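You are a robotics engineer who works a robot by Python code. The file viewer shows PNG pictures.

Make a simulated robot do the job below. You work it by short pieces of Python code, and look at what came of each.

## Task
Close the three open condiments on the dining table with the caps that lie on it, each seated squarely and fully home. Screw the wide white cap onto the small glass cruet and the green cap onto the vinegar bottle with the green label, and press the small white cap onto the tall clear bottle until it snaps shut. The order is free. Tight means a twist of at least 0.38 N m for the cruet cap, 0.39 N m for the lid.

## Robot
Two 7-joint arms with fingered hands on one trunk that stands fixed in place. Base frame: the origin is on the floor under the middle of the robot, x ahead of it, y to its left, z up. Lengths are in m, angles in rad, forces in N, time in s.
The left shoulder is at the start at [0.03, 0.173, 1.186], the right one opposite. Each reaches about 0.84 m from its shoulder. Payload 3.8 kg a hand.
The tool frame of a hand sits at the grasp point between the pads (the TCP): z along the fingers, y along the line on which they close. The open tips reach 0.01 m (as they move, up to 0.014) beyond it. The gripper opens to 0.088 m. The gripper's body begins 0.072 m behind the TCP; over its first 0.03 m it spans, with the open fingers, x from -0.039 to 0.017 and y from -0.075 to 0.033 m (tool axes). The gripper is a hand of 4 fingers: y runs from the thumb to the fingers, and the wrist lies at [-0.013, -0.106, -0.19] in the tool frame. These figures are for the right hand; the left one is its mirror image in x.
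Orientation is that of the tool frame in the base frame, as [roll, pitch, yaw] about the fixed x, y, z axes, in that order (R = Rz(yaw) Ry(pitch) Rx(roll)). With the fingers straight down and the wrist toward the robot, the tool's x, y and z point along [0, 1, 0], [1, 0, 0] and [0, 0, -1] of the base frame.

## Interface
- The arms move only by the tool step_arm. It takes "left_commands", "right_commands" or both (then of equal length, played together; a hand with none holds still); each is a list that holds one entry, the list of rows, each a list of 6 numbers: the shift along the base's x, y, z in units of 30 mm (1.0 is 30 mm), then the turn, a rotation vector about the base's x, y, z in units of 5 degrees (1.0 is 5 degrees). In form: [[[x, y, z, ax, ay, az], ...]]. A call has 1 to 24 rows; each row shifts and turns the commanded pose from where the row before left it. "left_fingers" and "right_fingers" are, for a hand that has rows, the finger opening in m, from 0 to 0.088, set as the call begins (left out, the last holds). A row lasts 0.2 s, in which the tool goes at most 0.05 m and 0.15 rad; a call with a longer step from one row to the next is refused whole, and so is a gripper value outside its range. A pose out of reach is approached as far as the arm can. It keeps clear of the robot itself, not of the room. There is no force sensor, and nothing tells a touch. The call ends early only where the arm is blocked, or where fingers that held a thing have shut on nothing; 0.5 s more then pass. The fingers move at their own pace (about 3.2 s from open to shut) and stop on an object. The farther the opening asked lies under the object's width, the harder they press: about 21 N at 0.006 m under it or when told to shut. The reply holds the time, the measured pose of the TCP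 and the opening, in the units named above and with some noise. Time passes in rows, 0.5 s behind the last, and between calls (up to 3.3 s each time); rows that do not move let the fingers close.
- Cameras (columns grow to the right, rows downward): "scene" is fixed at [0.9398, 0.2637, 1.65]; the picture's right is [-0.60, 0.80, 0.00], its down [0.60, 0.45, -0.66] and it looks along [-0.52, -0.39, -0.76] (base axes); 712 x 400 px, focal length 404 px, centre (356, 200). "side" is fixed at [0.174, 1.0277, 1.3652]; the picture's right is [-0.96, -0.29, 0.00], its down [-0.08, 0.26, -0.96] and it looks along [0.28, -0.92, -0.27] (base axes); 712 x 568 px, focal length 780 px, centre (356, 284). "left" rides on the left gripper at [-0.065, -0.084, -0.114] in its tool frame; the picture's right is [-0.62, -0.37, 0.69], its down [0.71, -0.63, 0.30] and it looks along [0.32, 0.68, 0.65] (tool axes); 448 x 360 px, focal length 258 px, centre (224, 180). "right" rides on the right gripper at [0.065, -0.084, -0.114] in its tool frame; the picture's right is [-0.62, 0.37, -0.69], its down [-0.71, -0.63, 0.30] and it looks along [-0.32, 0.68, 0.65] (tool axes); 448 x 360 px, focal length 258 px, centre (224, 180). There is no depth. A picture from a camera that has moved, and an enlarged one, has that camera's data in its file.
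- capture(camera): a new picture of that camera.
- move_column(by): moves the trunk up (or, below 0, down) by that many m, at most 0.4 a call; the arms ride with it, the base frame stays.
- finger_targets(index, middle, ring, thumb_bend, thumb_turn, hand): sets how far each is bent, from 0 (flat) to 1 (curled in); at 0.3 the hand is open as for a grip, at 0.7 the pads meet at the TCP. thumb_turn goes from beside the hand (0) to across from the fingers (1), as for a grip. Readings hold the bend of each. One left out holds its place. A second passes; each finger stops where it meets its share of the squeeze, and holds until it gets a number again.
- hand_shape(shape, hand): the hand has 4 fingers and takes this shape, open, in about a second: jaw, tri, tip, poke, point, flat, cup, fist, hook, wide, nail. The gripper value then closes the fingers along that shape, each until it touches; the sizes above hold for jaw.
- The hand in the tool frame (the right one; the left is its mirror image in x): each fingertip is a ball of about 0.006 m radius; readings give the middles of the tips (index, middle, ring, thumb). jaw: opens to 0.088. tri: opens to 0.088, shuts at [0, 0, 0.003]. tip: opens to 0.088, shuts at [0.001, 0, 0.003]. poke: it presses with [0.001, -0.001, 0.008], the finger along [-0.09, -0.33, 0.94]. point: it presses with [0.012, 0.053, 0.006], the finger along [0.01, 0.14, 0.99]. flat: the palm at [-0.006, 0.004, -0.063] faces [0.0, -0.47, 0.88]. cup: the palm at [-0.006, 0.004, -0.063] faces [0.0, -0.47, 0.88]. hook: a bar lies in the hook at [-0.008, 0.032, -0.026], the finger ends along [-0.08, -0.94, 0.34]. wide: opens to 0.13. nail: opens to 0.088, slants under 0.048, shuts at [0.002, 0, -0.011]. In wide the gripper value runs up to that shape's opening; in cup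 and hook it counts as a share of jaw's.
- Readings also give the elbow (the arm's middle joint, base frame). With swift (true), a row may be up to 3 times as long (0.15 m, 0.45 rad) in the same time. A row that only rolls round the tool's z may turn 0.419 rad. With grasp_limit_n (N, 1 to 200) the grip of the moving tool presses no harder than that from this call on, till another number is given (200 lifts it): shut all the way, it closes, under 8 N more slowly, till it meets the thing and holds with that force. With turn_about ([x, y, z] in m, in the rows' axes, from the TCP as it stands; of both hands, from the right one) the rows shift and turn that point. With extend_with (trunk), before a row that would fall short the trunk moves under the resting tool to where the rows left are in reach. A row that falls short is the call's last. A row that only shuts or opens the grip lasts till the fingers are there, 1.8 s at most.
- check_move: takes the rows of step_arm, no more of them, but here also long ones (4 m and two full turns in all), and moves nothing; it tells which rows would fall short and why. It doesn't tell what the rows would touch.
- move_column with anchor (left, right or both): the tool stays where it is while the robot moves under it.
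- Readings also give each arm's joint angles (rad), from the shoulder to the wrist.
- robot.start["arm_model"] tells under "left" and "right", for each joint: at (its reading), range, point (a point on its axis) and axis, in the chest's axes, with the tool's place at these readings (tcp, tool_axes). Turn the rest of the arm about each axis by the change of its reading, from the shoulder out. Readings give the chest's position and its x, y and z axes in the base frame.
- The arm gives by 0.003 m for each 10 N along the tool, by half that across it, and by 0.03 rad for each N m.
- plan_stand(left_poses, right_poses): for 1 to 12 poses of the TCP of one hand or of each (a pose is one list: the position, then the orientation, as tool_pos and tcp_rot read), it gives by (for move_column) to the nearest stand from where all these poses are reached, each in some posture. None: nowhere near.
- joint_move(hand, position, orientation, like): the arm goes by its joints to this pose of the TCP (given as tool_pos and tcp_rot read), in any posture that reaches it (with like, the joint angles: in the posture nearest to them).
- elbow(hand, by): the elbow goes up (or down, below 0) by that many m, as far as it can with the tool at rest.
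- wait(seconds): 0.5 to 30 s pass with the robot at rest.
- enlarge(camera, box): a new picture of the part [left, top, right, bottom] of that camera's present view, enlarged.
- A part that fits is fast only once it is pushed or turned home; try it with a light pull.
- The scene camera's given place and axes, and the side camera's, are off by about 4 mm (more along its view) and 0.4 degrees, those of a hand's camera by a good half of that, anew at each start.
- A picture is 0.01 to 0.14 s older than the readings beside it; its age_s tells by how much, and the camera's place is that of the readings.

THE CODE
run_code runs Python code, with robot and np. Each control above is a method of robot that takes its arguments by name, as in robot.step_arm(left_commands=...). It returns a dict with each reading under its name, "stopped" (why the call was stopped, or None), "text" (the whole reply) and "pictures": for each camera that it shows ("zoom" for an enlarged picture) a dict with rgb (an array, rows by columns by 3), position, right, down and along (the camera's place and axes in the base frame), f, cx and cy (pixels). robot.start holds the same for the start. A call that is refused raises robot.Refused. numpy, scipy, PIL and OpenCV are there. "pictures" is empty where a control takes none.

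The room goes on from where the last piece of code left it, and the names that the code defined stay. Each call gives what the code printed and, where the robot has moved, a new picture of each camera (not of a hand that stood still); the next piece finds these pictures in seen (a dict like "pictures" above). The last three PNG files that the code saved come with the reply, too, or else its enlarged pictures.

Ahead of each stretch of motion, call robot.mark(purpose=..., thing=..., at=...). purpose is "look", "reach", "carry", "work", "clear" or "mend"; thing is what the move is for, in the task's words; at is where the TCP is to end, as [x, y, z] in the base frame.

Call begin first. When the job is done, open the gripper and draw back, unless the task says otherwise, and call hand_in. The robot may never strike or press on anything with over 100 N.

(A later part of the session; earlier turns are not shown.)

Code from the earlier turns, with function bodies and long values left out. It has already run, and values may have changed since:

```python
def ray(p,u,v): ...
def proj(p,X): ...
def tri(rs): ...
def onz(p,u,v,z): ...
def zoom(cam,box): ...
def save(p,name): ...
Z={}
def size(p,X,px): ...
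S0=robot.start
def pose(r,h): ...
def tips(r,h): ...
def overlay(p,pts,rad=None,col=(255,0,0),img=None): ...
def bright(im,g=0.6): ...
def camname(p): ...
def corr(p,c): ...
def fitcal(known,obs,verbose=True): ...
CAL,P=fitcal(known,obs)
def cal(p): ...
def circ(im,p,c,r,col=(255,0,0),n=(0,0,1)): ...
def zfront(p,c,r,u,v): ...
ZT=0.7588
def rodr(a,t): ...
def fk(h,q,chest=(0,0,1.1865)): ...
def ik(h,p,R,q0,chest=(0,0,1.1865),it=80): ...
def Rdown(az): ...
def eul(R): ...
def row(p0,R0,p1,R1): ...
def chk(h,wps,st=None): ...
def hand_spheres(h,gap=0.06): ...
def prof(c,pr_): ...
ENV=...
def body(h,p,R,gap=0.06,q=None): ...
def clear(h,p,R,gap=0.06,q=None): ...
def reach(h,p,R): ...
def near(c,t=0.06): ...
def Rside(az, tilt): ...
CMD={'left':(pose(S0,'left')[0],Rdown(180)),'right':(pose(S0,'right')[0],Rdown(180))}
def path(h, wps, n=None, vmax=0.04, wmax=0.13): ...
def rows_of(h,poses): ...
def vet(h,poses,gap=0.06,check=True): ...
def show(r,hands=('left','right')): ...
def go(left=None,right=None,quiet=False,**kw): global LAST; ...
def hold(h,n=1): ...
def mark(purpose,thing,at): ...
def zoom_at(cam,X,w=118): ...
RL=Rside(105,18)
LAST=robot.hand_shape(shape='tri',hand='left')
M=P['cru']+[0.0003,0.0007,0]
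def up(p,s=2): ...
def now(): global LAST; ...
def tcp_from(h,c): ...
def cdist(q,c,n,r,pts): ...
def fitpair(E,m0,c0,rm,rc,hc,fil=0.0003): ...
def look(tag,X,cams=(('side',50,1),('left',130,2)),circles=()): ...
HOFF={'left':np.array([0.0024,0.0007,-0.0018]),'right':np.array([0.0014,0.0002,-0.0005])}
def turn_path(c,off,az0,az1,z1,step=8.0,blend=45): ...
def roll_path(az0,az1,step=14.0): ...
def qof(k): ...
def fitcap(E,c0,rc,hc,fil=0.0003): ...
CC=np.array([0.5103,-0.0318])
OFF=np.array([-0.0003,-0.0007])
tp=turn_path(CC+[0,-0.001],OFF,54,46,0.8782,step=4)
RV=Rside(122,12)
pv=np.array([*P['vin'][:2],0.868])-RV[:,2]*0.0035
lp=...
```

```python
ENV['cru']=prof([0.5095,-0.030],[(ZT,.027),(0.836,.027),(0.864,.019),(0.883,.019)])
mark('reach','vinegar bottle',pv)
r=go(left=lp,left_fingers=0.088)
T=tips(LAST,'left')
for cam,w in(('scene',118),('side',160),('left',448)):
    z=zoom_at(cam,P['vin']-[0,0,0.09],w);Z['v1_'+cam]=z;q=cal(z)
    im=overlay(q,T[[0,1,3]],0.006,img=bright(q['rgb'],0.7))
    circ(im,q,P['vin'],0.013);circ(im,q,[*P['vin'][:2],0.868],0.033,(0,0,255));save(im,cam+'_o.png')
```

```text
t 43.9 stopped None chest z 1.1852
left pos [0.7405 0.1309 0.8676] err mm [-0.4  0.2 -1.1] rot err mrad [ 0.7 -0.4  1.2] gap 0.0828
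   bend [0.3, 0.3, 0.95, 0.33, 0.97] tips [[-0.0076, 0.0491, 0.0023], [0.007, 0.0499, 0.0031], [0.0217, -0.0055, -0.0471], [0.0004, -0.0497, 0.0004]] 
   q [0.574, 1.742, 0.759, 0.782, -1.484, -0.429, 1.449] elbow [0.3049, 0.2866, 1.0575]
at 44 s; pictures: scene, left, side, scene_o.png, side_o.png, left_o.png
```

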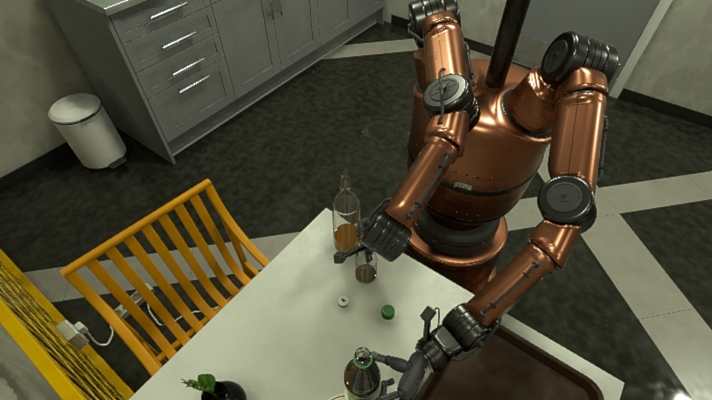

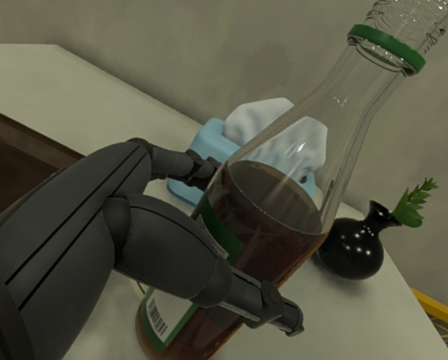

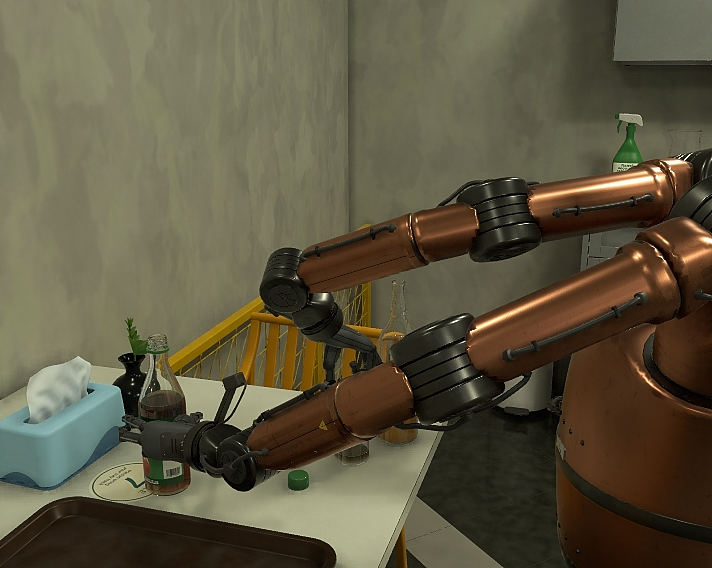

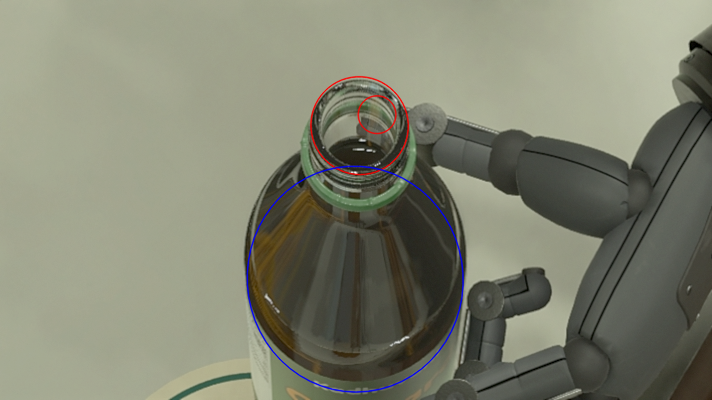

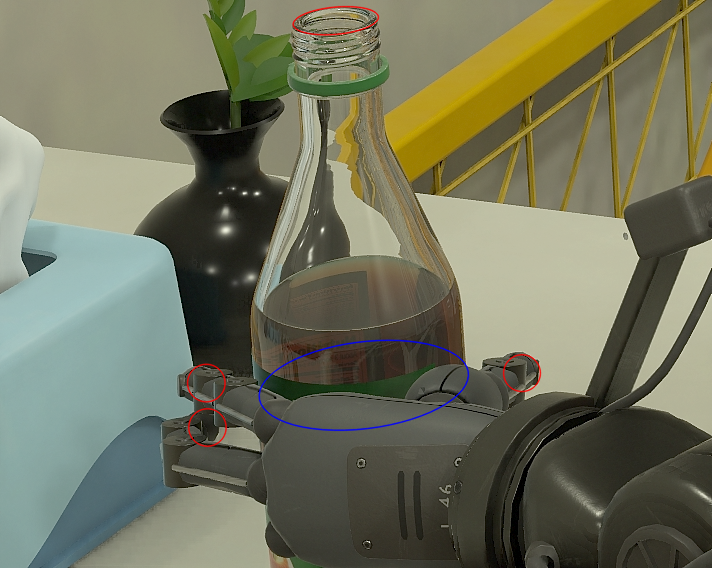

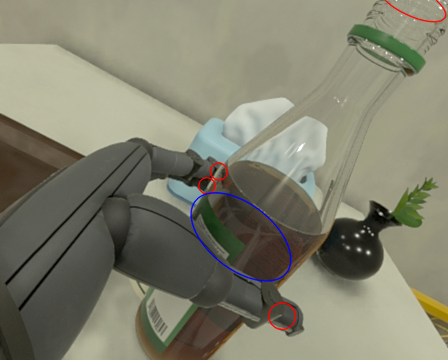

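```python
r=go(left=hold('left'),left_fingers=0.0)
LV0=(CMD['left'][0].copy(),CMD['left'][1].copy())
def mutual(rp,lp_,gr=0.05,gl=0.06):
    n=max(len(rp),len(lp_));rp=list(rp)+[rp[-1]]*(n-len(rp));lp_=list(lp_)+[lp_[-1]]*(n-len(lp_))
    q=np.array(LAST['right_joint angles']);ql=np.array(LAST['left_joint angles']);out=[]
    for (p,R),(p2,R2) in zip(rp,lp_):
        q,e=ik('right',p,R,q);ql,e2=ik('left',p2,R2,ql);C,rr=body('right',p,R,gr,q);CL,rL=body('left',p2,R2,gl,ql)
        out.append(round(float((np.linalg.norm(C[:,None]-CL[None],axis=2)-rr[:,None]-rL[None]).min()),3))
    return out
AZG=185
pgh=np.array([*P['green'][:2],0.805])
rp=path('right',[([0.511,-0.03,0.912],Rdown(55)),([0.535,0.015,0.925],Rdown(115)),([0.557,0.062,0.895],Rdown(165)),(pgh+[0,0,0.03],Rdown(AZG)),(pgh,Rdown(AZG))],vmax=0.03,wmax=0.14)
vet('right',rp,0.048);print(mutual(rp,hold('left')))
for p,R in rp: print(p,reach('right',p,R),near(clear('right',p,R,0.048)))
look('v2',P['vin']-[0,0,0.06],cams=(('side',160,1),('scene',118,1)),circles=[(P['vin'],0.013,(255,0,0))])
```

```text
t 46.0 stopped None chest z 1.1852
left pos [0.7403 0.1305 0.8674] err mm [-0.6 -0.2 -1.3] rot err mrad [ 1.7 -2.   2. ] gap 0.0571
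   bend [0.44, 0.44, 0.99, 0.45, 0.99] tips [[-0.0069, 0.034, 0.0043], [0.0069, 0.0335, 0.003], [0.0212, -0.0046, -0.0512], [0.0005, -0.0363, 0.0031]] 
   q [0.574, 1.742, 0.761, 0.784, -1.482, -0.429, 1.445] elbow [0.3049, 0.2866, 1.0575]
right 21 rows; max step 0.02749439465673229 0.1345270635841858 {'tall': 0.022, 'cru': 0.004, 'vin': 0.108, 'vase': 0.238, 'tray': 0.13, 'tissue': 0.253, 'table': 0.035} q [-0.7417  1.5372 -0.5954  1.4234  0.2927 -0.1255  0.314 ]
every row is in reach
right fingertips at the last pose, as now bent (base frame): [[0.589, 0.082, 0.803], [0.59, 0.067, 0.803], [0.556, 0.05, 0.854], [0.53, 0.068, 0.805]]
[0.086, 0.099, 0.099, 0.1, 0.091, 0.078, 0.069, 0.063, 0.06, 0.061, 0.063, 0.067, 0.071, 0.062, 0.054, 0.049, 0.046, 0.046, 0.051, 0.05, 0.05]
[ 0.5102 -0.0321  0.8893] 0.597 {'tall': 0.022, 'cru': 0.004}
[ 0.5111 -0.0298  0.9123] 0.587 {'tall': 0.028, 'cru': 0.021}
[ 0.5127 -0.0261  0.9159] 0.58 {'tall': 0.033, 'cru': 0.023}
[ 0.5152 -0.0214  0.9188] 0.574 {'tall': 0.037, 'cru': 0.026}
[ 0.5182 -0.0159  0.921 ] 0.567 {'tall': 0.04, 'cru': 0.028}
[ 0.5216 -0.0097  0.9227] 0.56 {'tall': 0.045, 'cru': 0.029}
[ 0.5253 -0.0032  0.9239] 0.553 {'tall': 0.051, 'cru': 0.031}
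[0.529  0.0036 0.9246] 0.546 {'tall': 0.059, 'cru': 0.031}
[0.5326 0.0103 0.9249] 0.538 {'cru': 0.032}
[0.536  0.0169 0.9249] 0.53 {'cru': 0.032}
[0.5396 0.0243 0.9237] 0.523 {'cru': 0.033}
[0.5435 0.0324 0.9209] 0.518 {'cru': 0.036}
[0.5475 0.0407 0.9167] 0.513 {'cru': 0.042}
[0.5512 0.0486 0.9112] 0.508 {'cru': 0.05}
[0.5543 0.0556 0.9045] 0.505 {'cru': 0.059}
[0.5567 0.0611 0.8967] 0.501 {}
[0.5583 0.0655 0.8825] 0.499 {}
[0.5596 0.0691 0.8569] 0.502 {}
[0.56   0.0702 0.8294] 0.508 {'cru': 0.054}
[0.56   0.0702 0.8113] 0.514 {'cru': 0.042}
[0.56   0.0702 0.805 ] 0.516 {'cru': 0.038}
at 46 s; pictures: scene, left, side, side_o.png, scene_o.png
```

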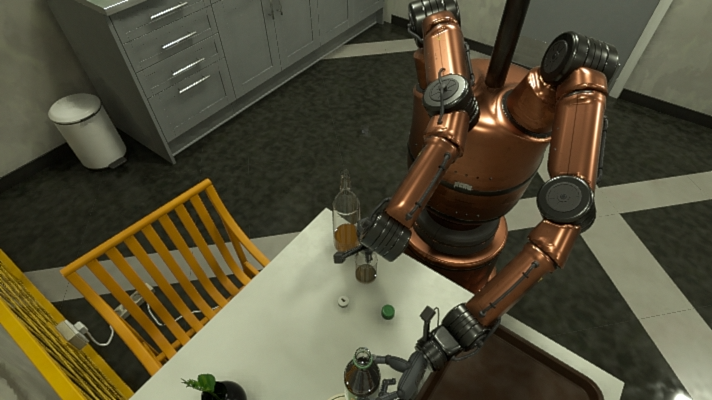

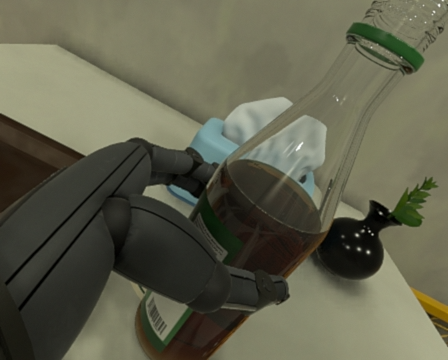

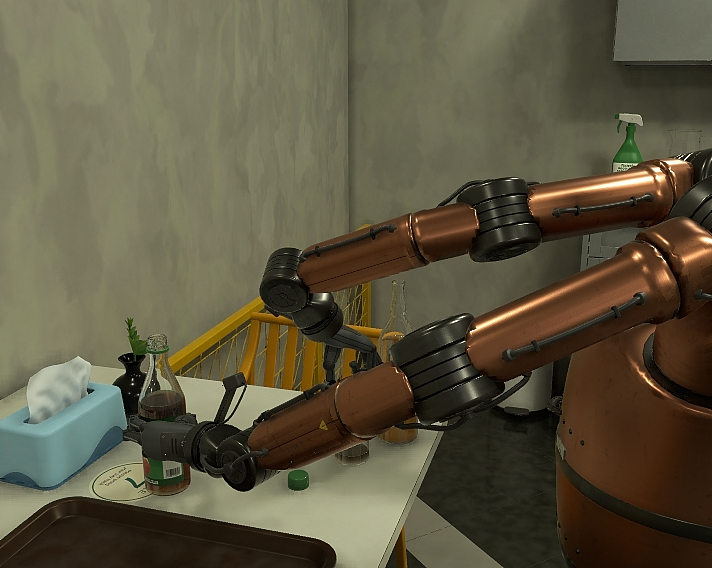

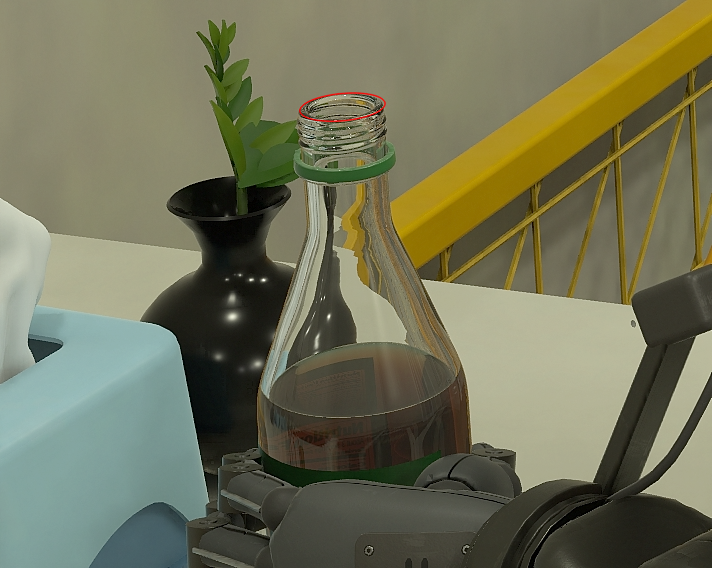

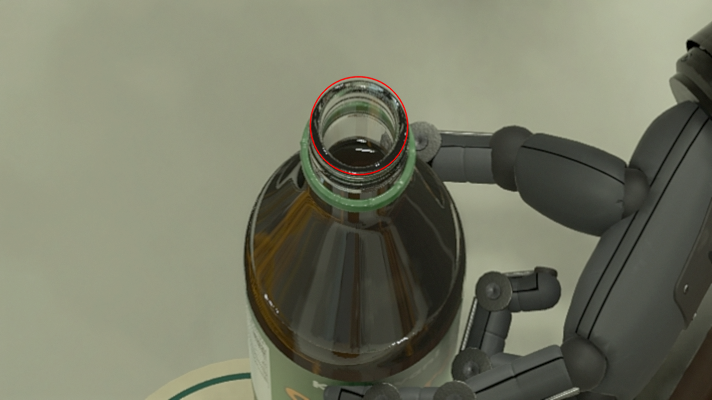

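```python
pgh=np.array([P['green'][0]-0.0005,P['green'][1]-0.0015,0.797])
rp=path('right',[([0.510,-0.0325,0.897],Rdown(48)),([0.512,-0.028,0.915],Rdown(60)),([0.535,0.015,0.925],Rdown(115)),([0.557,0.062,0.895],Rdown(165)),(pgh+[0,0,0.03],Rdown(AZG)),(pgh,Rdown(AZG))],vmax=0.03,wmax=0.14)
mark('reach','green cap',[pgh[0],pgh[1],0.775])
r=go(right=rp)
T=tips(LAST,'right')
for cam,w,s in(('scene',80,1),('side',70,1),('right',150,2)):
    z=up(zoom_at(cam,P['green']+[0,0,0.008],w),s);Z['g1_'+cam]=z;q=cal(z)
    im=overlay(q,T[[0,1,3]],0.006,img=bright(q['rgb'],0.7))
    circ(im,q,P['green'],0.0157);circ(im,q,[*P['green'][:2],ZT],0.0157,(0,0,255));save(im,cam+'_o.png')
```

```text
t 50.6 stopped None chest z 1.1857
right pos [0.5597 0.0715 0.7984] err mm [0.2 2.8 1.4] rot err mrad [-1.   0.5 -0.1] gap 0.0466
   bend [0.48, 0.48, 0.95, 0.49, 1.0] tips [[0.0077, 0.0301, 0.0039], [-0.0063, 0.0287, 0.004], [-0.022, -0.0063, -0.0471], [0.0002, -0.0301, 0.0016]] 
   q [-0.731, 1.55, -0.585, 1.408, 0.347, -0.129, 0.257] elbow [0.2835, 0.0225, 1.2324]
at 51 s; pictures: scene, right, side, scene_o.png, side_o.png, right_o.png
```

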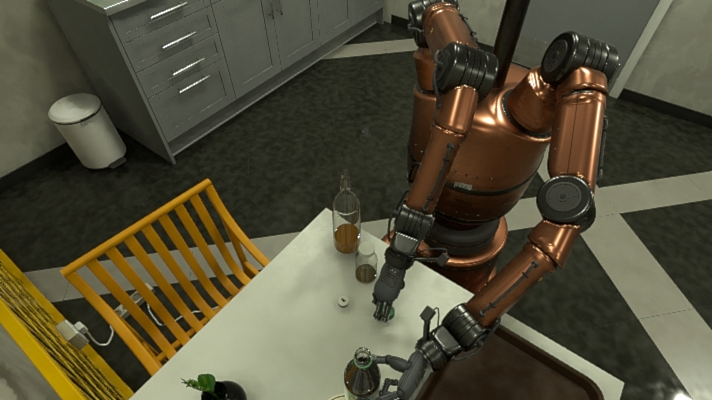

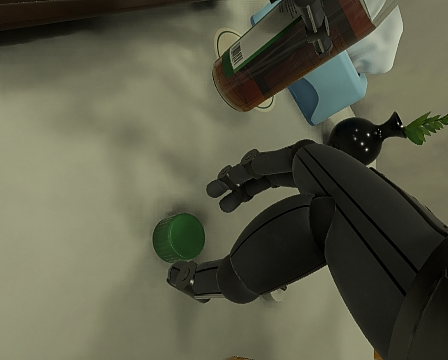

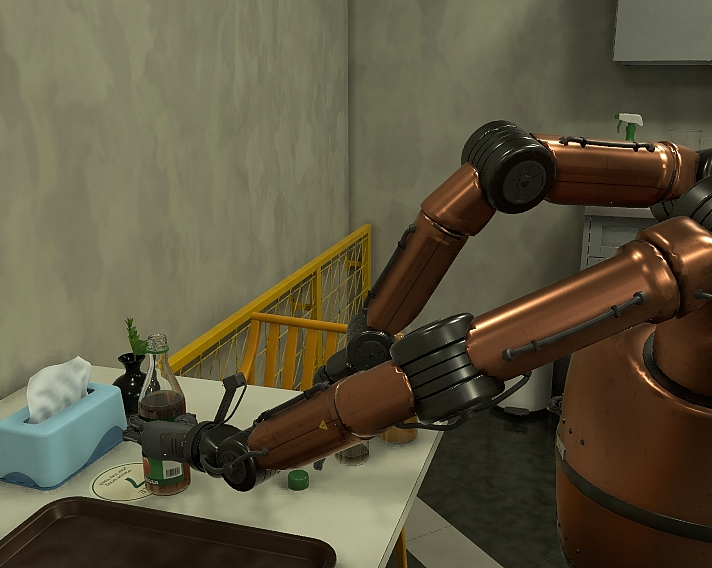

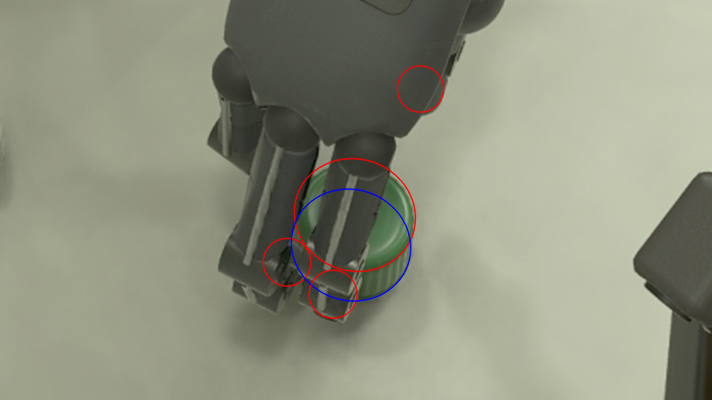

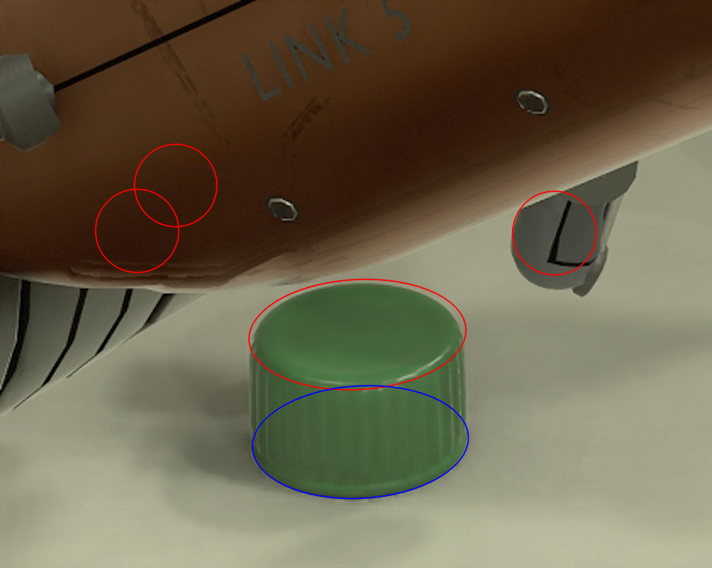

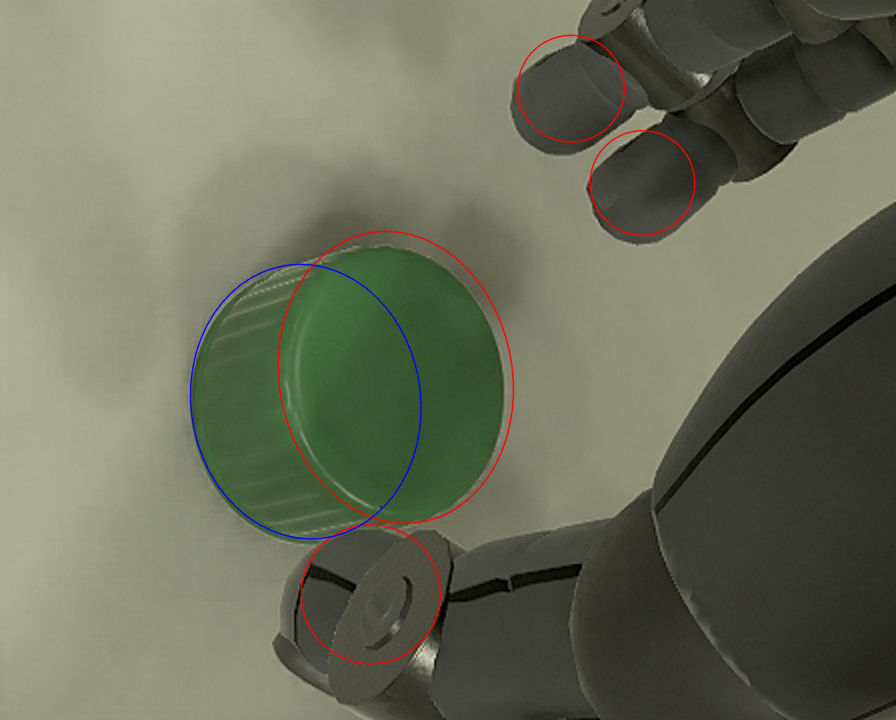

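```python
pg=np.array([pgh[0]+0.0003,pgh[1]-0.001,0.7742])
r=go(right=path('right',[(pg,Rdown(AZG))],vmax=0.012),quiet=True)
r=go(right=hold('right'),right_fingers=0.0);G_green=LAST
HOFF['right']=np.zeros(3)
look('g2',P['green']-[0,0,0.005],cams=(('side',70,1),('right',120,2)),circles=[([*P['green'][:2],ZT],0.0157,(0,0,255))])
# look ahead: the right arm's sweep at the work spot
for W in([0.46,0.075],[0.47,0.085]):
    q=np.array(LAST['right_joint angles']);pt=np.array([*W,0.995]);print(W)
    for a in list(range(185,400,10))+list(range(395,-30,-10)):
        q,e=ik('right',pt,Rdown(a),q)
        if a%30==5: print(a,reach('right',pt,Rdown(a)),np.round(q,2),fk('right',q)[2][3],round(e,4),near(clear('right',pt,Rdown(a),0.03,q),0.08))
```

```text
t 53.4 stopped None chest z 1.1857
right pos [0.5599 0.0682 0.775 ] err mm [0.1 0.5 0.8] rot err mrad [-1.   0.5 -0.1] gap 0.0204
   bend [0.61, 0.62, 0.98, 0.57, 1.0] tips [[0.0083, 0.0155, 0.0028], [-0.0091, 0.0147, 0.0021], [-0.0215, -0.0056, -0.0512], [0.0, -0.0205, 0.0024]] 
   q [-0.705, 1.607, -0.583, 1.358, 0.354, -0.141, 0.26] elbow [0.285, 0.0209, 1.2137]
[0.46, 0.075]
185 0.396 [-1.18  1.02 -0.75  1.99  0.39 -0.03  0.23] [0.1631 0.0182 1.4119] 0.0 {}
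215 0.393 [-0.69  0.81 -0.3   2.01 -0.08 -0.13 -0.09] [ 0.2337 -0.0955  1.4266] 0.0001 {}
245 0.423 [-0.08  0.83  0.33  1.88 -0.53  0.16 -0.41] [ 0.2892 -0.21    1.3778] 0.0 {}
275 0.474 [ 0.23  1.07  0.77  1.64 -0.61  0.66 -0.94] [ 0.3231 -0.2582  1.296 ] 0.0001 {}
305 0.529 [ 0.19  1.26  0.9   1.35 -0.61  1.14 -1.42] [ 0.3432 -0.2293  1.2485] 0.0 {}
335 0.573 [ 0.03  1.4   0.92  1.04 -0.66  1.57 -1.86] [ 0.3517 -0.1688  1.2256] 0.0 {}
365 0.599 [-0.14  1.49  0.9   0.8  -0.79  1.89 -2.33] [ 0.3456 -0.1059  1.2154] 0.0 {}
395 0.601 [-0.3   1.47  0.67  0.77 -0.83  1.97 -2.84] [ 0.332  -0.065   1.2321] 0.0 {}
395 0.601 [-0.3   1.47  0.67  0.77 -0.83  1.97 -2.84] [ 0.332  -0.065   1.2321] 0.0 {}
365 0.599 [-0.19  1.44  0.71  0.8  -0.63  1.84 -2.39] [ 0.3423 -0.0992  1.2311] 0.0 {}
335 0.573 [-0.04  1.32  0.73  1.04 -0.48  1.51 -1.95] [ 0.3477 -0.1588  1.2487] 0.0 {}
305 0.529 [ 0.1   1.17  0.7   1.35 -0.39  1.08 -1.55] [ 0.3381 -0.2141  1.2784] 0.0 {}
275 0.474 [ 0.12  1.    0.6   1.64 -0.35  0.6  -1.13] [ 0.317  -0.2386  1.3225] 0.0 {}
245 0.423 [-0.12  0.82  0.27  1.88 -0.27  0.14 -0.65] [ 0.2861 -0.2016  1.3833] 0.0001 {}
215 0.393 [-0.66  0.8  -0.27  2.01  0.08 -0.13 -0.26] [ 0.2365 -0.1012  1.4259] 0.0001 {}
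185 0.396 [-1.17  1.02 -0.74  1.99  0.59 -0.04  0.02] [0.1644 0.0163 1.4127] 0.0 {}
155 0.432 [-1.49  1.48 -1.19  1.84  0.86  0.49  0.53] [0.087  0.1207 1.3109] 0.0001 {}
125 0.486 [-1.48  1.73 -1.4   1.58  0.8   1.01  1.12] [0.0946 0.14   1.2393] 0.0001 {}
95 0.539 [-1.31  1.8  -1.49  1.28  0.76  1.45  1.62] [0.1447 0.1283 1.2175] 0.0 {}
65 0.58 [-1.1   1.78 -1.52  0.98  0.82  1.81  2.12] [0.2053 0.098  1.2122] 0.0 {}
35 0.601 [-0.89  1.68 -1.32  0.77  0.85  1.97  2.71] [0.2568 0.0549 1.2252] 0.0 {}
5 0.599 [-0.93  1.67 -1.43  1.02  1.15  1.98  2.97] [0.2505 0.0595 1.2333] 0.0232 {}
-25 0.573 [-1.02  1.7  -1.55  1.49  1.45  1.98  2.97] [0.2282 0.079  1.2326] 0.0841 {}
[0.47, 0.085]
185 0.41 [-1.17  1.05 -0.76  1.93  0.39  0.    0.24] [0.1656 0.0245 1.4048] 0.0 {}
215 0.406 [-0.69  0.83 -0.3   1.95 -0.05 -0.1  -0.11] [ 0.2378 -0.0898  1.4211] 0.0001 {}
245 0.436 [-0.1   0.86  0.32  1.82 -0.47  0.18 -0.46] [ 0.2937 -0.2006  1.3731] 0.0 {}
275 0.487 [ 0.18  1.09  0.73  1.58 -0.55  0.67 -0.98] [ 0.3269 -0.2437  1.296 ] 0.0001 {}
305 0.542 [ 0.13  1.28  0.86  1.27 -0.57  1.16 -1.45] [ 0.3456 -0.2126  1.249 ] 0.0 {}
335 0.586 [-0.03  1.42  0.88  0.93 -0.63  1.6  -1.9 ] [ 0.3509 -0.1478  1.2238] 0.0 {}
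365 0.612 [-0.23  1.54  0.85  0.61 -0.77  1.94 -2.4 ] [ 0.3385 -0.0766  1.2088] 0.0 {}
395 0.615 [-0.42  1.5   0.42  0.59 -0.65  1.98 -2.97] [ 0.3194 -0.0333  1.2272] 0.0011 {}
395 0.615 [-0.42  1.5   0.42  0.59 -0.65  1.98 -2.97] [ 0.3194 -0.0333  1.2272] 0.0011 {}
365 0.612 [-0.34  1.46  0.39  0.61 -0.37  1.86 -2.53] [ 0.3311 -0.0621  1.231 ] 0.0001 {}
335 0.586 [-0.2   1.3   0.41  0.93 -0.2   1.51 -2.1 ] [ 0.3399 -0.1209  1.2656] 0.0 {}
305 0.542 [-0.1   1.12  0.39  1.27 -0.06  1.07 -1.76] [ 0.3313 -0.1711  1.3061] 0.0 {}
275 0.487 [-0.09  0.96  0.32  1.58  0.07  0.6  -1.44] [ 0.3107 -0.1946  1.3473] 0.0 {}
245 0.436 [-0.23  0.84  0.15  1.82  0.22  0.17 -1.08] [ 0.2847 -0.1771  1.3871] 0.0 {}
215 0.406 [-0.61  0.82 -0.19  1.95  0.53 -0.12 -0.74] [ 0.2466 -0.1068  1.4185] 0.0001 {}
185 0.41 [-1.18  1.06 -0.76  1.93  1.14  0.01 -0.5 ] [0.165  0.0254 1.4043] 0.0 {}
155 0.446 [-1.52  1.65 -1.33  1.77  1.1   0.66  0.4 ] [0.0805 0.1372 1.2651] 0.0001 {}
125 0.5 [-1.45  1.84 -1.51  1.51  0.92  1.12  1.07] [0.1011 0.1421 1.2097] 0.0001 {}
95 0.553 [-1.27  1.86 -1.6   1.19  0.86  1.53  1.61] [0.1558 0.1252 1.1983] 0.0 {}
65 0.594 [-1.03  1.82 -1.61  0.84  0.91  1.89  2.15] [0.2204 0.0886 1.1994] 0.0 {}
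35 0.615 [-0.77  1.62 -1.    0.56  0.59  1.98  2.88] [0.2817 0.0272 1.2245] 0.0001 {}
5 0.612 [-0.92  1.68 -1.45  1.    1.18  1.98  2.97] [0.2521 0.0586 1.2303] 0.0332 {}
-25 0.586 [-1.01  1.71 -1.55  1.47  1.47  1.98  2.97] [0.2299 0.0779 1.2307] 0.0937 {}
at 53 s; pictures: scene, right, side, side_o.png, right_o.png
```

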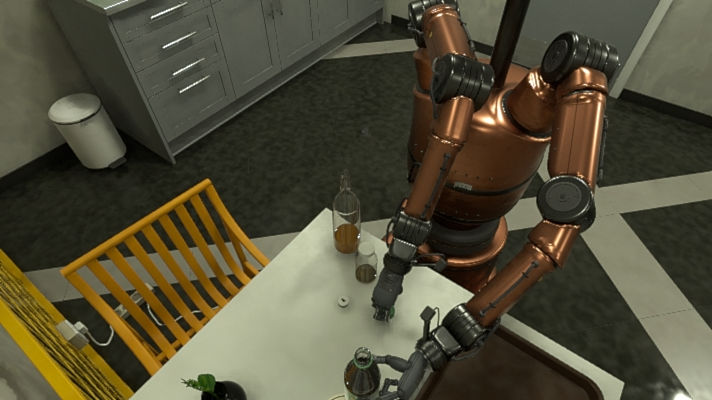

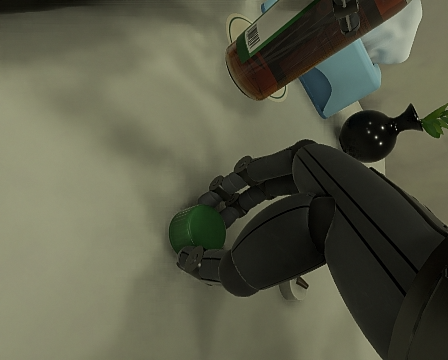

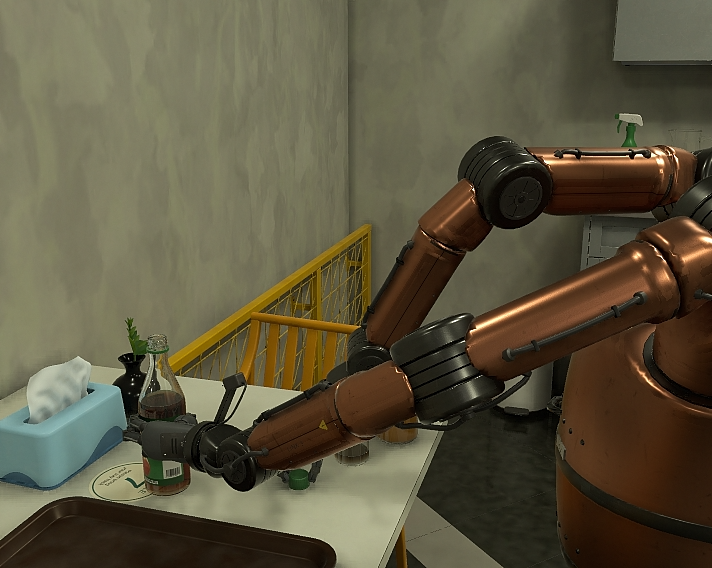

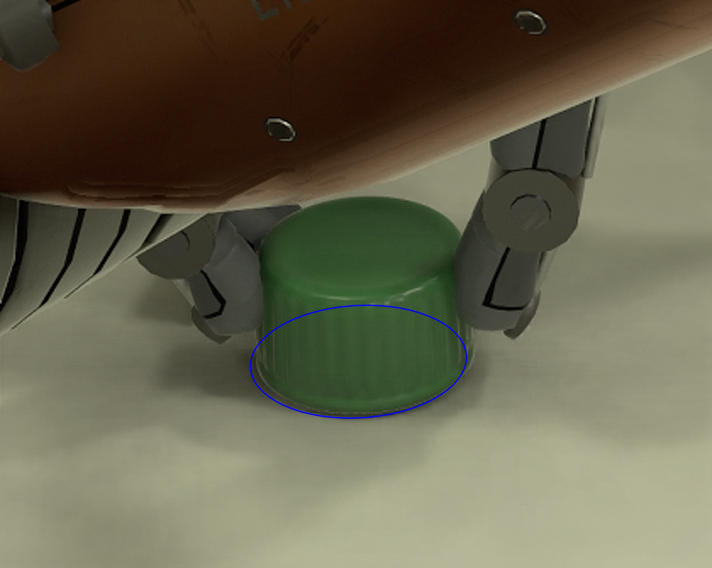

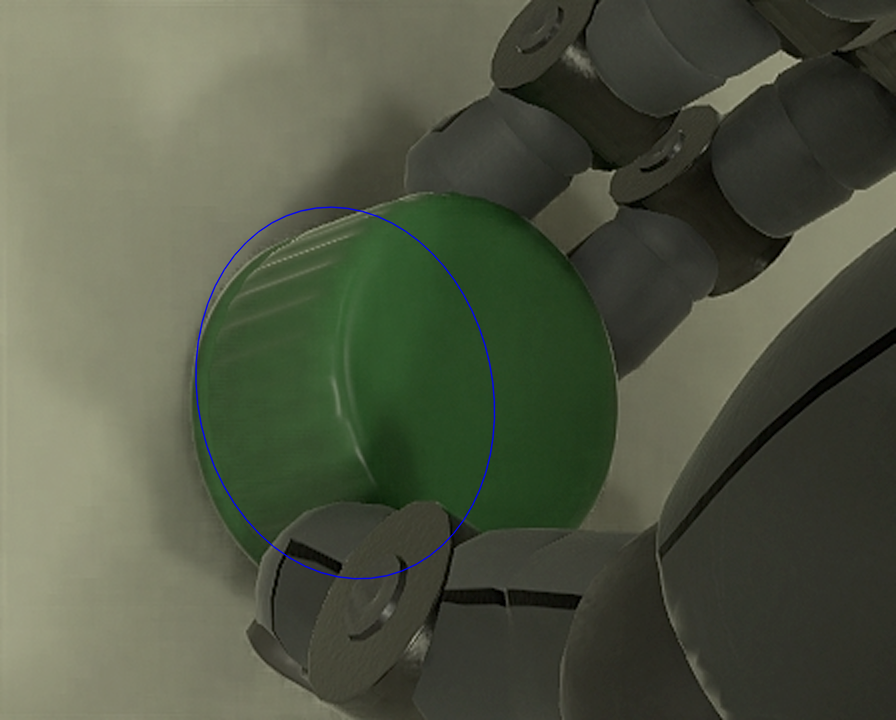

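```python
def chk2(lw,rw):
    n=max(len(lw),len(rw));lw=list(lw)+[lw[-1]]*(n-len(lw));rw=list(rw)+[rw[-1]]*(n-len(rw))
    return robot.check_move(left_commands=[rows_of('left',lw)],right_commands=[rows_of('right',rw)])['text']
for W,azl in(([0.46,0.075],122),([0.46,0.075],105),([0.46,0.075],92),([0.47,0.08],105)):
    RW=Rside(azl,12);pw_=np.array([*W,0.868])-RW[:,2]*0.0035
    rw=[([0.5,0.07,1.0],Rdown(250)),([*W,1.045],Rdown(320)),([*W,1.045],Rdown(380)),([*W,0.997],Rdown(380))]+[([*W,0.997],Rdown(a)) for a in range(360,0,-20)]
    print(W,azl,[l for l in chk2([CMD['left'],CMD['left'],(pw_,RW)],rw).split('\n') if 'fingertips' not in l])
    ql=np.array(LAST['left_joint angles'])
    for p,R in path('left',[(pw_,RW)]): ql,e=ik('left',p,R,ql)
    el=fk('left',ql)[2][3];print('  left q',ql,'elbow',el,'px',proj(cal(S0['pictures']['side']),np.array([el,[*W,0.993]])),near(clear('left',pw_,RW,0.06,ql)))
```

```text
[0.46, 0.075] 122 ['every row is in reach']
  left q [ 1.1507  1.6236  0.5909  2.0764 -0.915  -0.9449  0.2967] elbow [0.1783 0.4248 1.0458] px [[567.3195 460.6254]
 [361.9257 344.3283]] {}
[0.46, 0.075] 105 ['every row is in reach']
  left q [ 1.1468  1.5275  0.6235  1.9507 -1.2772 -0.601   0.6823] elbow [0.1815 0.4373 1.0749] px [[565.0707 434.723 ]
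 [361.9257 344.3283]] {}
[0.46, 0.075] 92 ['every row is in reach']
  left q [ 1.0202  1.4367  0.5517  1.8063 -1.7387 -0.5902  1.2241] elbow [0.2147 0.4279 1.1081] px [[526.2578 387.0214]
 [361.9257 344.3283]] {}
[0.47, 0.08] 105 ['every row is in reach']
  left q [ 1.141   1.5272  0.6396  1.9179 -1.3037 -0.5797  0.7265] elbow [0.1836 0.4364 1.0756] px [[562.5217 433.0019]
 [353.794  344.8332]] {}
at 53 s; pictures: scene, side
```

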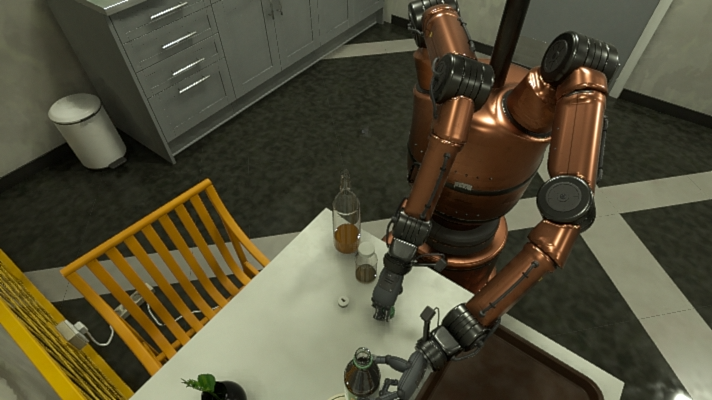

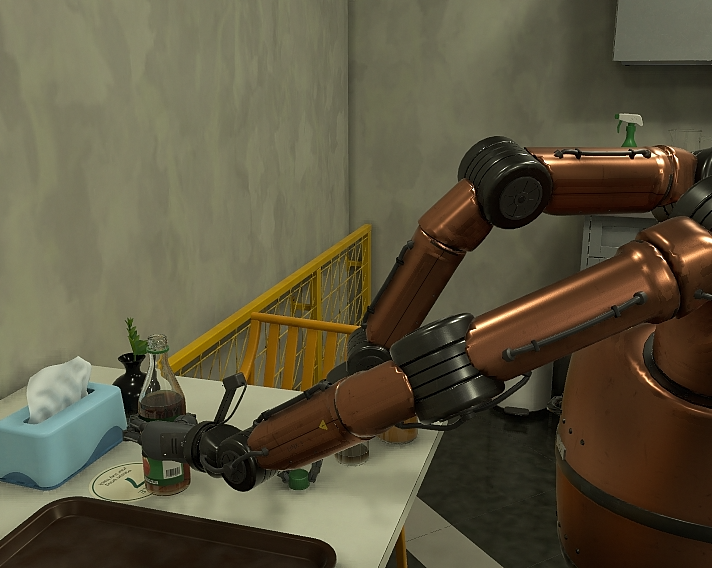

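```python
W=np.array([0.46,0.075]);RW=Rside(110,12);pw_=np.array([*W,0.868])-RW[:,2]*0.0035
rp=path('right',[([0.559,0.068,0.83],Rdown(186)),([0.545,0.068,0.93],Rdown(205)),([0.49,0.07,1.04],Rdown(255))],vmax=0.04,wmax=0.135)
vet('right',rp,0.025);lift=path('left',[(LV0[0]+[0,0,0.016],LV0[1])],vmax=0.005)
lp=hold('left',len(rp)-len(lift))+lift;print(mutual(rp,lp,0.025))
m=min(min(clear('right',p,R,0.025)[k] for k in('tall','cru','vin')) for p,R in rp)
if m>0.02:
    mark('carry','green cap',[*W,1.01])
    r=go(right=rp,left=lp)
    look('v3',P['vin']-[0,0,0.11],cams=(('side',240,1),('scene',118,1)),circles=[(P['vin']+[0,0,0.014],0.013,(255,0,0)),([*P['vin'][:2],ZT+0.014],0.033,(0,0,255))])
```

```text
right 13 rows; max step 0.040769399240863535 0.1264783522839997 {'tall': 0.085, 'cru': 0.026, 'vin': 0.116, 'vase': 0.288, 'tray': 0.129, 'tissue': 0.282, 'table': 0.016} q [ 0.0791  0.8684  0.5624  1.6785 -0.431   0.4788 -0.7151]
every row is in reach
right fingertips at the last pose, as now bent (base frame): [[0.486, 0.089, 1.039], [0.502, 0.083, 1.039], [0.508, 0.06, 1.093], [0.485, 0.052, 1.04]]
[0.057, 0.054, 0.062, 0.054, 0.054, 0.06, 0.07, 0.081, 0.092, 0.098, 0.102, 0.104, 0.105]
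t 57.2 stopped None chest z 1.1849
left pos [0.7415 0.1313 0.8846] err mm [ 0.6  0.6 -0.1] rot err mrad [1.5 0.1 1.2] gap 0.0553
   bend [0.44, 0.45, 1.0, 0.47, 0.99] tips [[-0.0069, 0.034, 0.0043], [0.0081, 0.0335, 0.0026], [0.0209, -0.004, -0.0555], [0.0004, -0.0359, 0.0023]] 
   q [0.606, 1.698, 0.798, 0.88, -1.395, -0.398, 1.325] elbow [0.3051, 0.3011, 1.0684]
right pos [0.4871 0.0717 1.0403] err mm [-2.9  1.7  0.3] rot err mrad [4.2 2.  4.2] gap 0.0192
   bend [0.6, 0.62, 1.0, 0.57, 1.0] tips [[0.0072, 0.016, 0.0029], [-0.0065, 0.0156, 0.0034], [-0.0214, -0.0032, -0.0559], [0.0012, -0.0201, 0.0014]] 
   q [0.07, 0.86, 0.55, 1.684, -0.398, 0.473, -0.74] elbow [0.2935, -0.2373, 1.3605]
at 57 s; pictures: scene, right, left, side, side_o.png, scene_o.png
```

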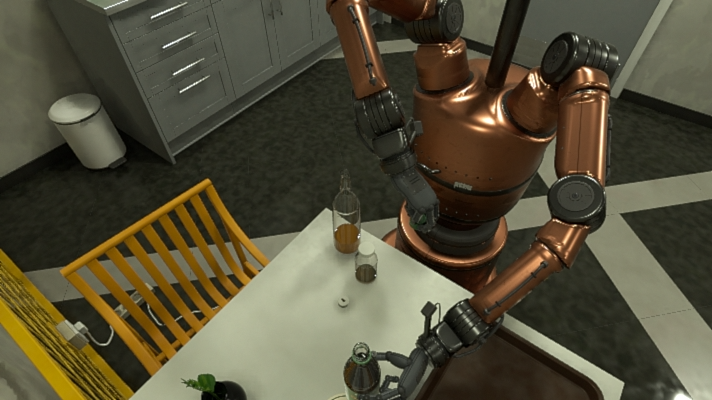

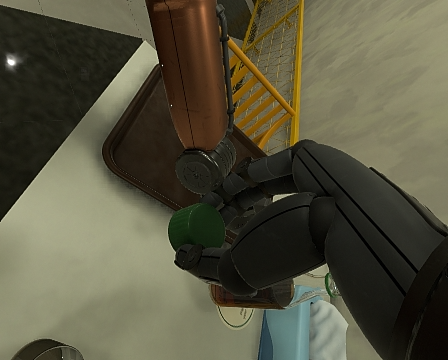

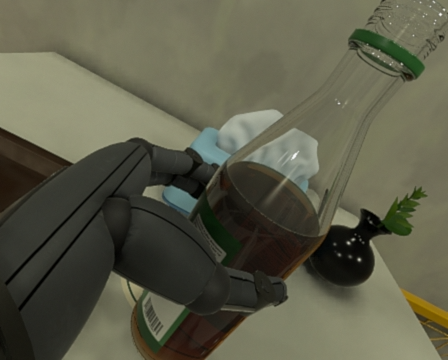

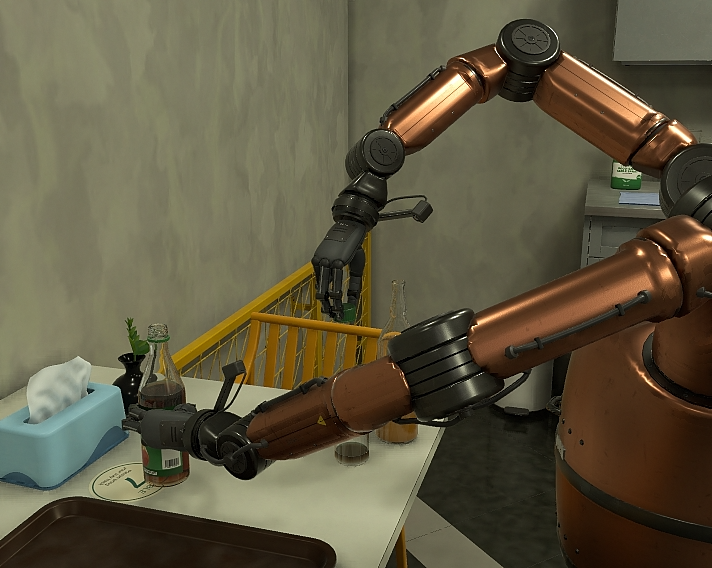

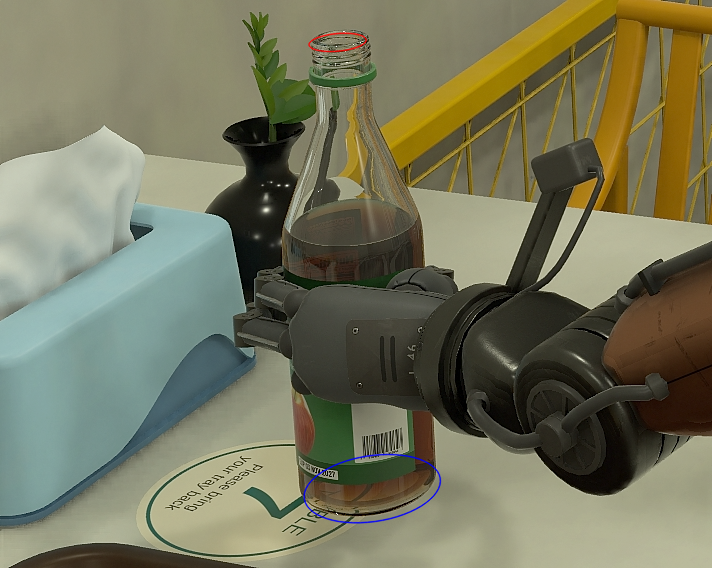

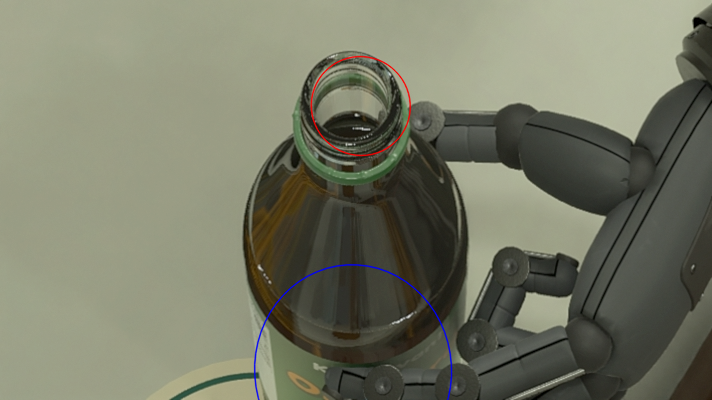

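```python
AZ0=382
pw_[2]=0.868
lp=path('left',[([0.70,0.122,0.888],Rside(120,12)),(pw_+[0.025,0.004,0.017],Rside(111,12)),(pw_+[0.002,0,0.010],RW)],n=18)+[(pw_+[0,0,0.005],RW),(pw_+[0,0,0.002],RW),(pw_,RW)]
rp=path('right',[([0.468,0.073,1.05],Rdown(320)),([*W,1.045],Rdown(AZ0))],n=19)
vet('left',lp,0.06,False);vet('right',rp,0.025,False);print(mutual(rp,lp,0.025));t=chk2(lp,rp);print(t)
if 'every row' in t:
    mark('carry','vinegar bottle',pw_)
    r=go(left=lp,right=rp)
    ENV['vin']=prof(W,[(ZT,.034),(0.895,.034),(0.96,.016),(0.995,.016)])
    look('v4',[*W,1.005],cams=(('side',80,1),('scene',80,1),('right',170,2)),circles=[([*W,0.993],0.013,(255,0,0))])
```

```text
left 21 rows; max step 0.0179515133330165 0.014801698629723296 {'tall': 0.148, 'cru': 0.077, 'vin': -0.009, 'vase': 0.21, 'tray': 0.07, 'tissue': 0.109, 'table': 0.078} q [ 1.1073  1.5158  0.5709  1.9988 -1.1237 -0.7437  0.568 ]
right 19 rows; max step 0.0035676046870802753 0.12975033073362752 {'tall': 0.139, 'cru': 0.161, 'vin': 0.21, 'vase': 0.364, 'tray': 0.275, 'tissue': 0.376, 'table': 0.27} q [-0.3644  1.354   0.467   0.7203 -0.5197  1.9771 -2.7169]
[0.102, 0.092, 0.083, 0.075, 0.068, 0.062, 0.058, 0.056, 0.056, 0.057, 0.06, 0.065, 0.071, 0.078, 0.087, 0.097, 0.105, 0.107, 0.111, 0.113, 0.114]
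every row is in reach
left fingertips at the last pose, as now bent (base frame): [[0.493, 0.085, 0.874], [0.491, 0.089, 0.86], [0.435, 0.131, 0.859], [0.426, 0.064, 0.868]]
right fingertips at the last pose, as now bent (base frame): [[0.448, 0.064, 1.044], [0.443, 0.077, 1.044], [0.455, 0.097, 1.103], [0.479, 0.083, 1.045]]
t 61.7 stopped None chest z 1.1867
left pos [0.4582 0.0789 0.8689] err mm [-0.6  0.7  0.9] rot err mrad [-0.1  1.4  2.7] gap 0.0558
   bend [0.44, 0.44, 1.0, 0.47, 0.99] tips [[-0.0069, 0.034, 0.0043], [0.0081, 0.0335, 0.0026], [0.0209, -0.004, -0.0555], [0.0005, -0.0362, 0.0029]] 
   q [1.11, 1.515, 0.571, 2.004, -1.121, -0.745, 0.564] elbow [0.1891, 0.4343, 1.0803]
right pos [0.4579 0.0758 1.0465] err mm [-2.1  0.8  1.5] rot err mrad [-2.8  1.7 -1.2] gap 0.0195
   bend [0.6, 0.61, 1.0, 0.6, 1.0] tips [[0.0072, 0.016, 0.0029], [-0.0092, 0.0148, 0.003], [-0.0214, -0.0032, -0.0559], [-0.0008, -0.0194, 0.0012]] 
   q [-0.314, 1.381, 0.644, 0.73, -0.658, 2.012, -2.649] elbow [0.3296, -0.0703, 1.258]
at 62 s; pictures: scene, right, left, side, side_o.png, scene_o.png, right_o.png
```

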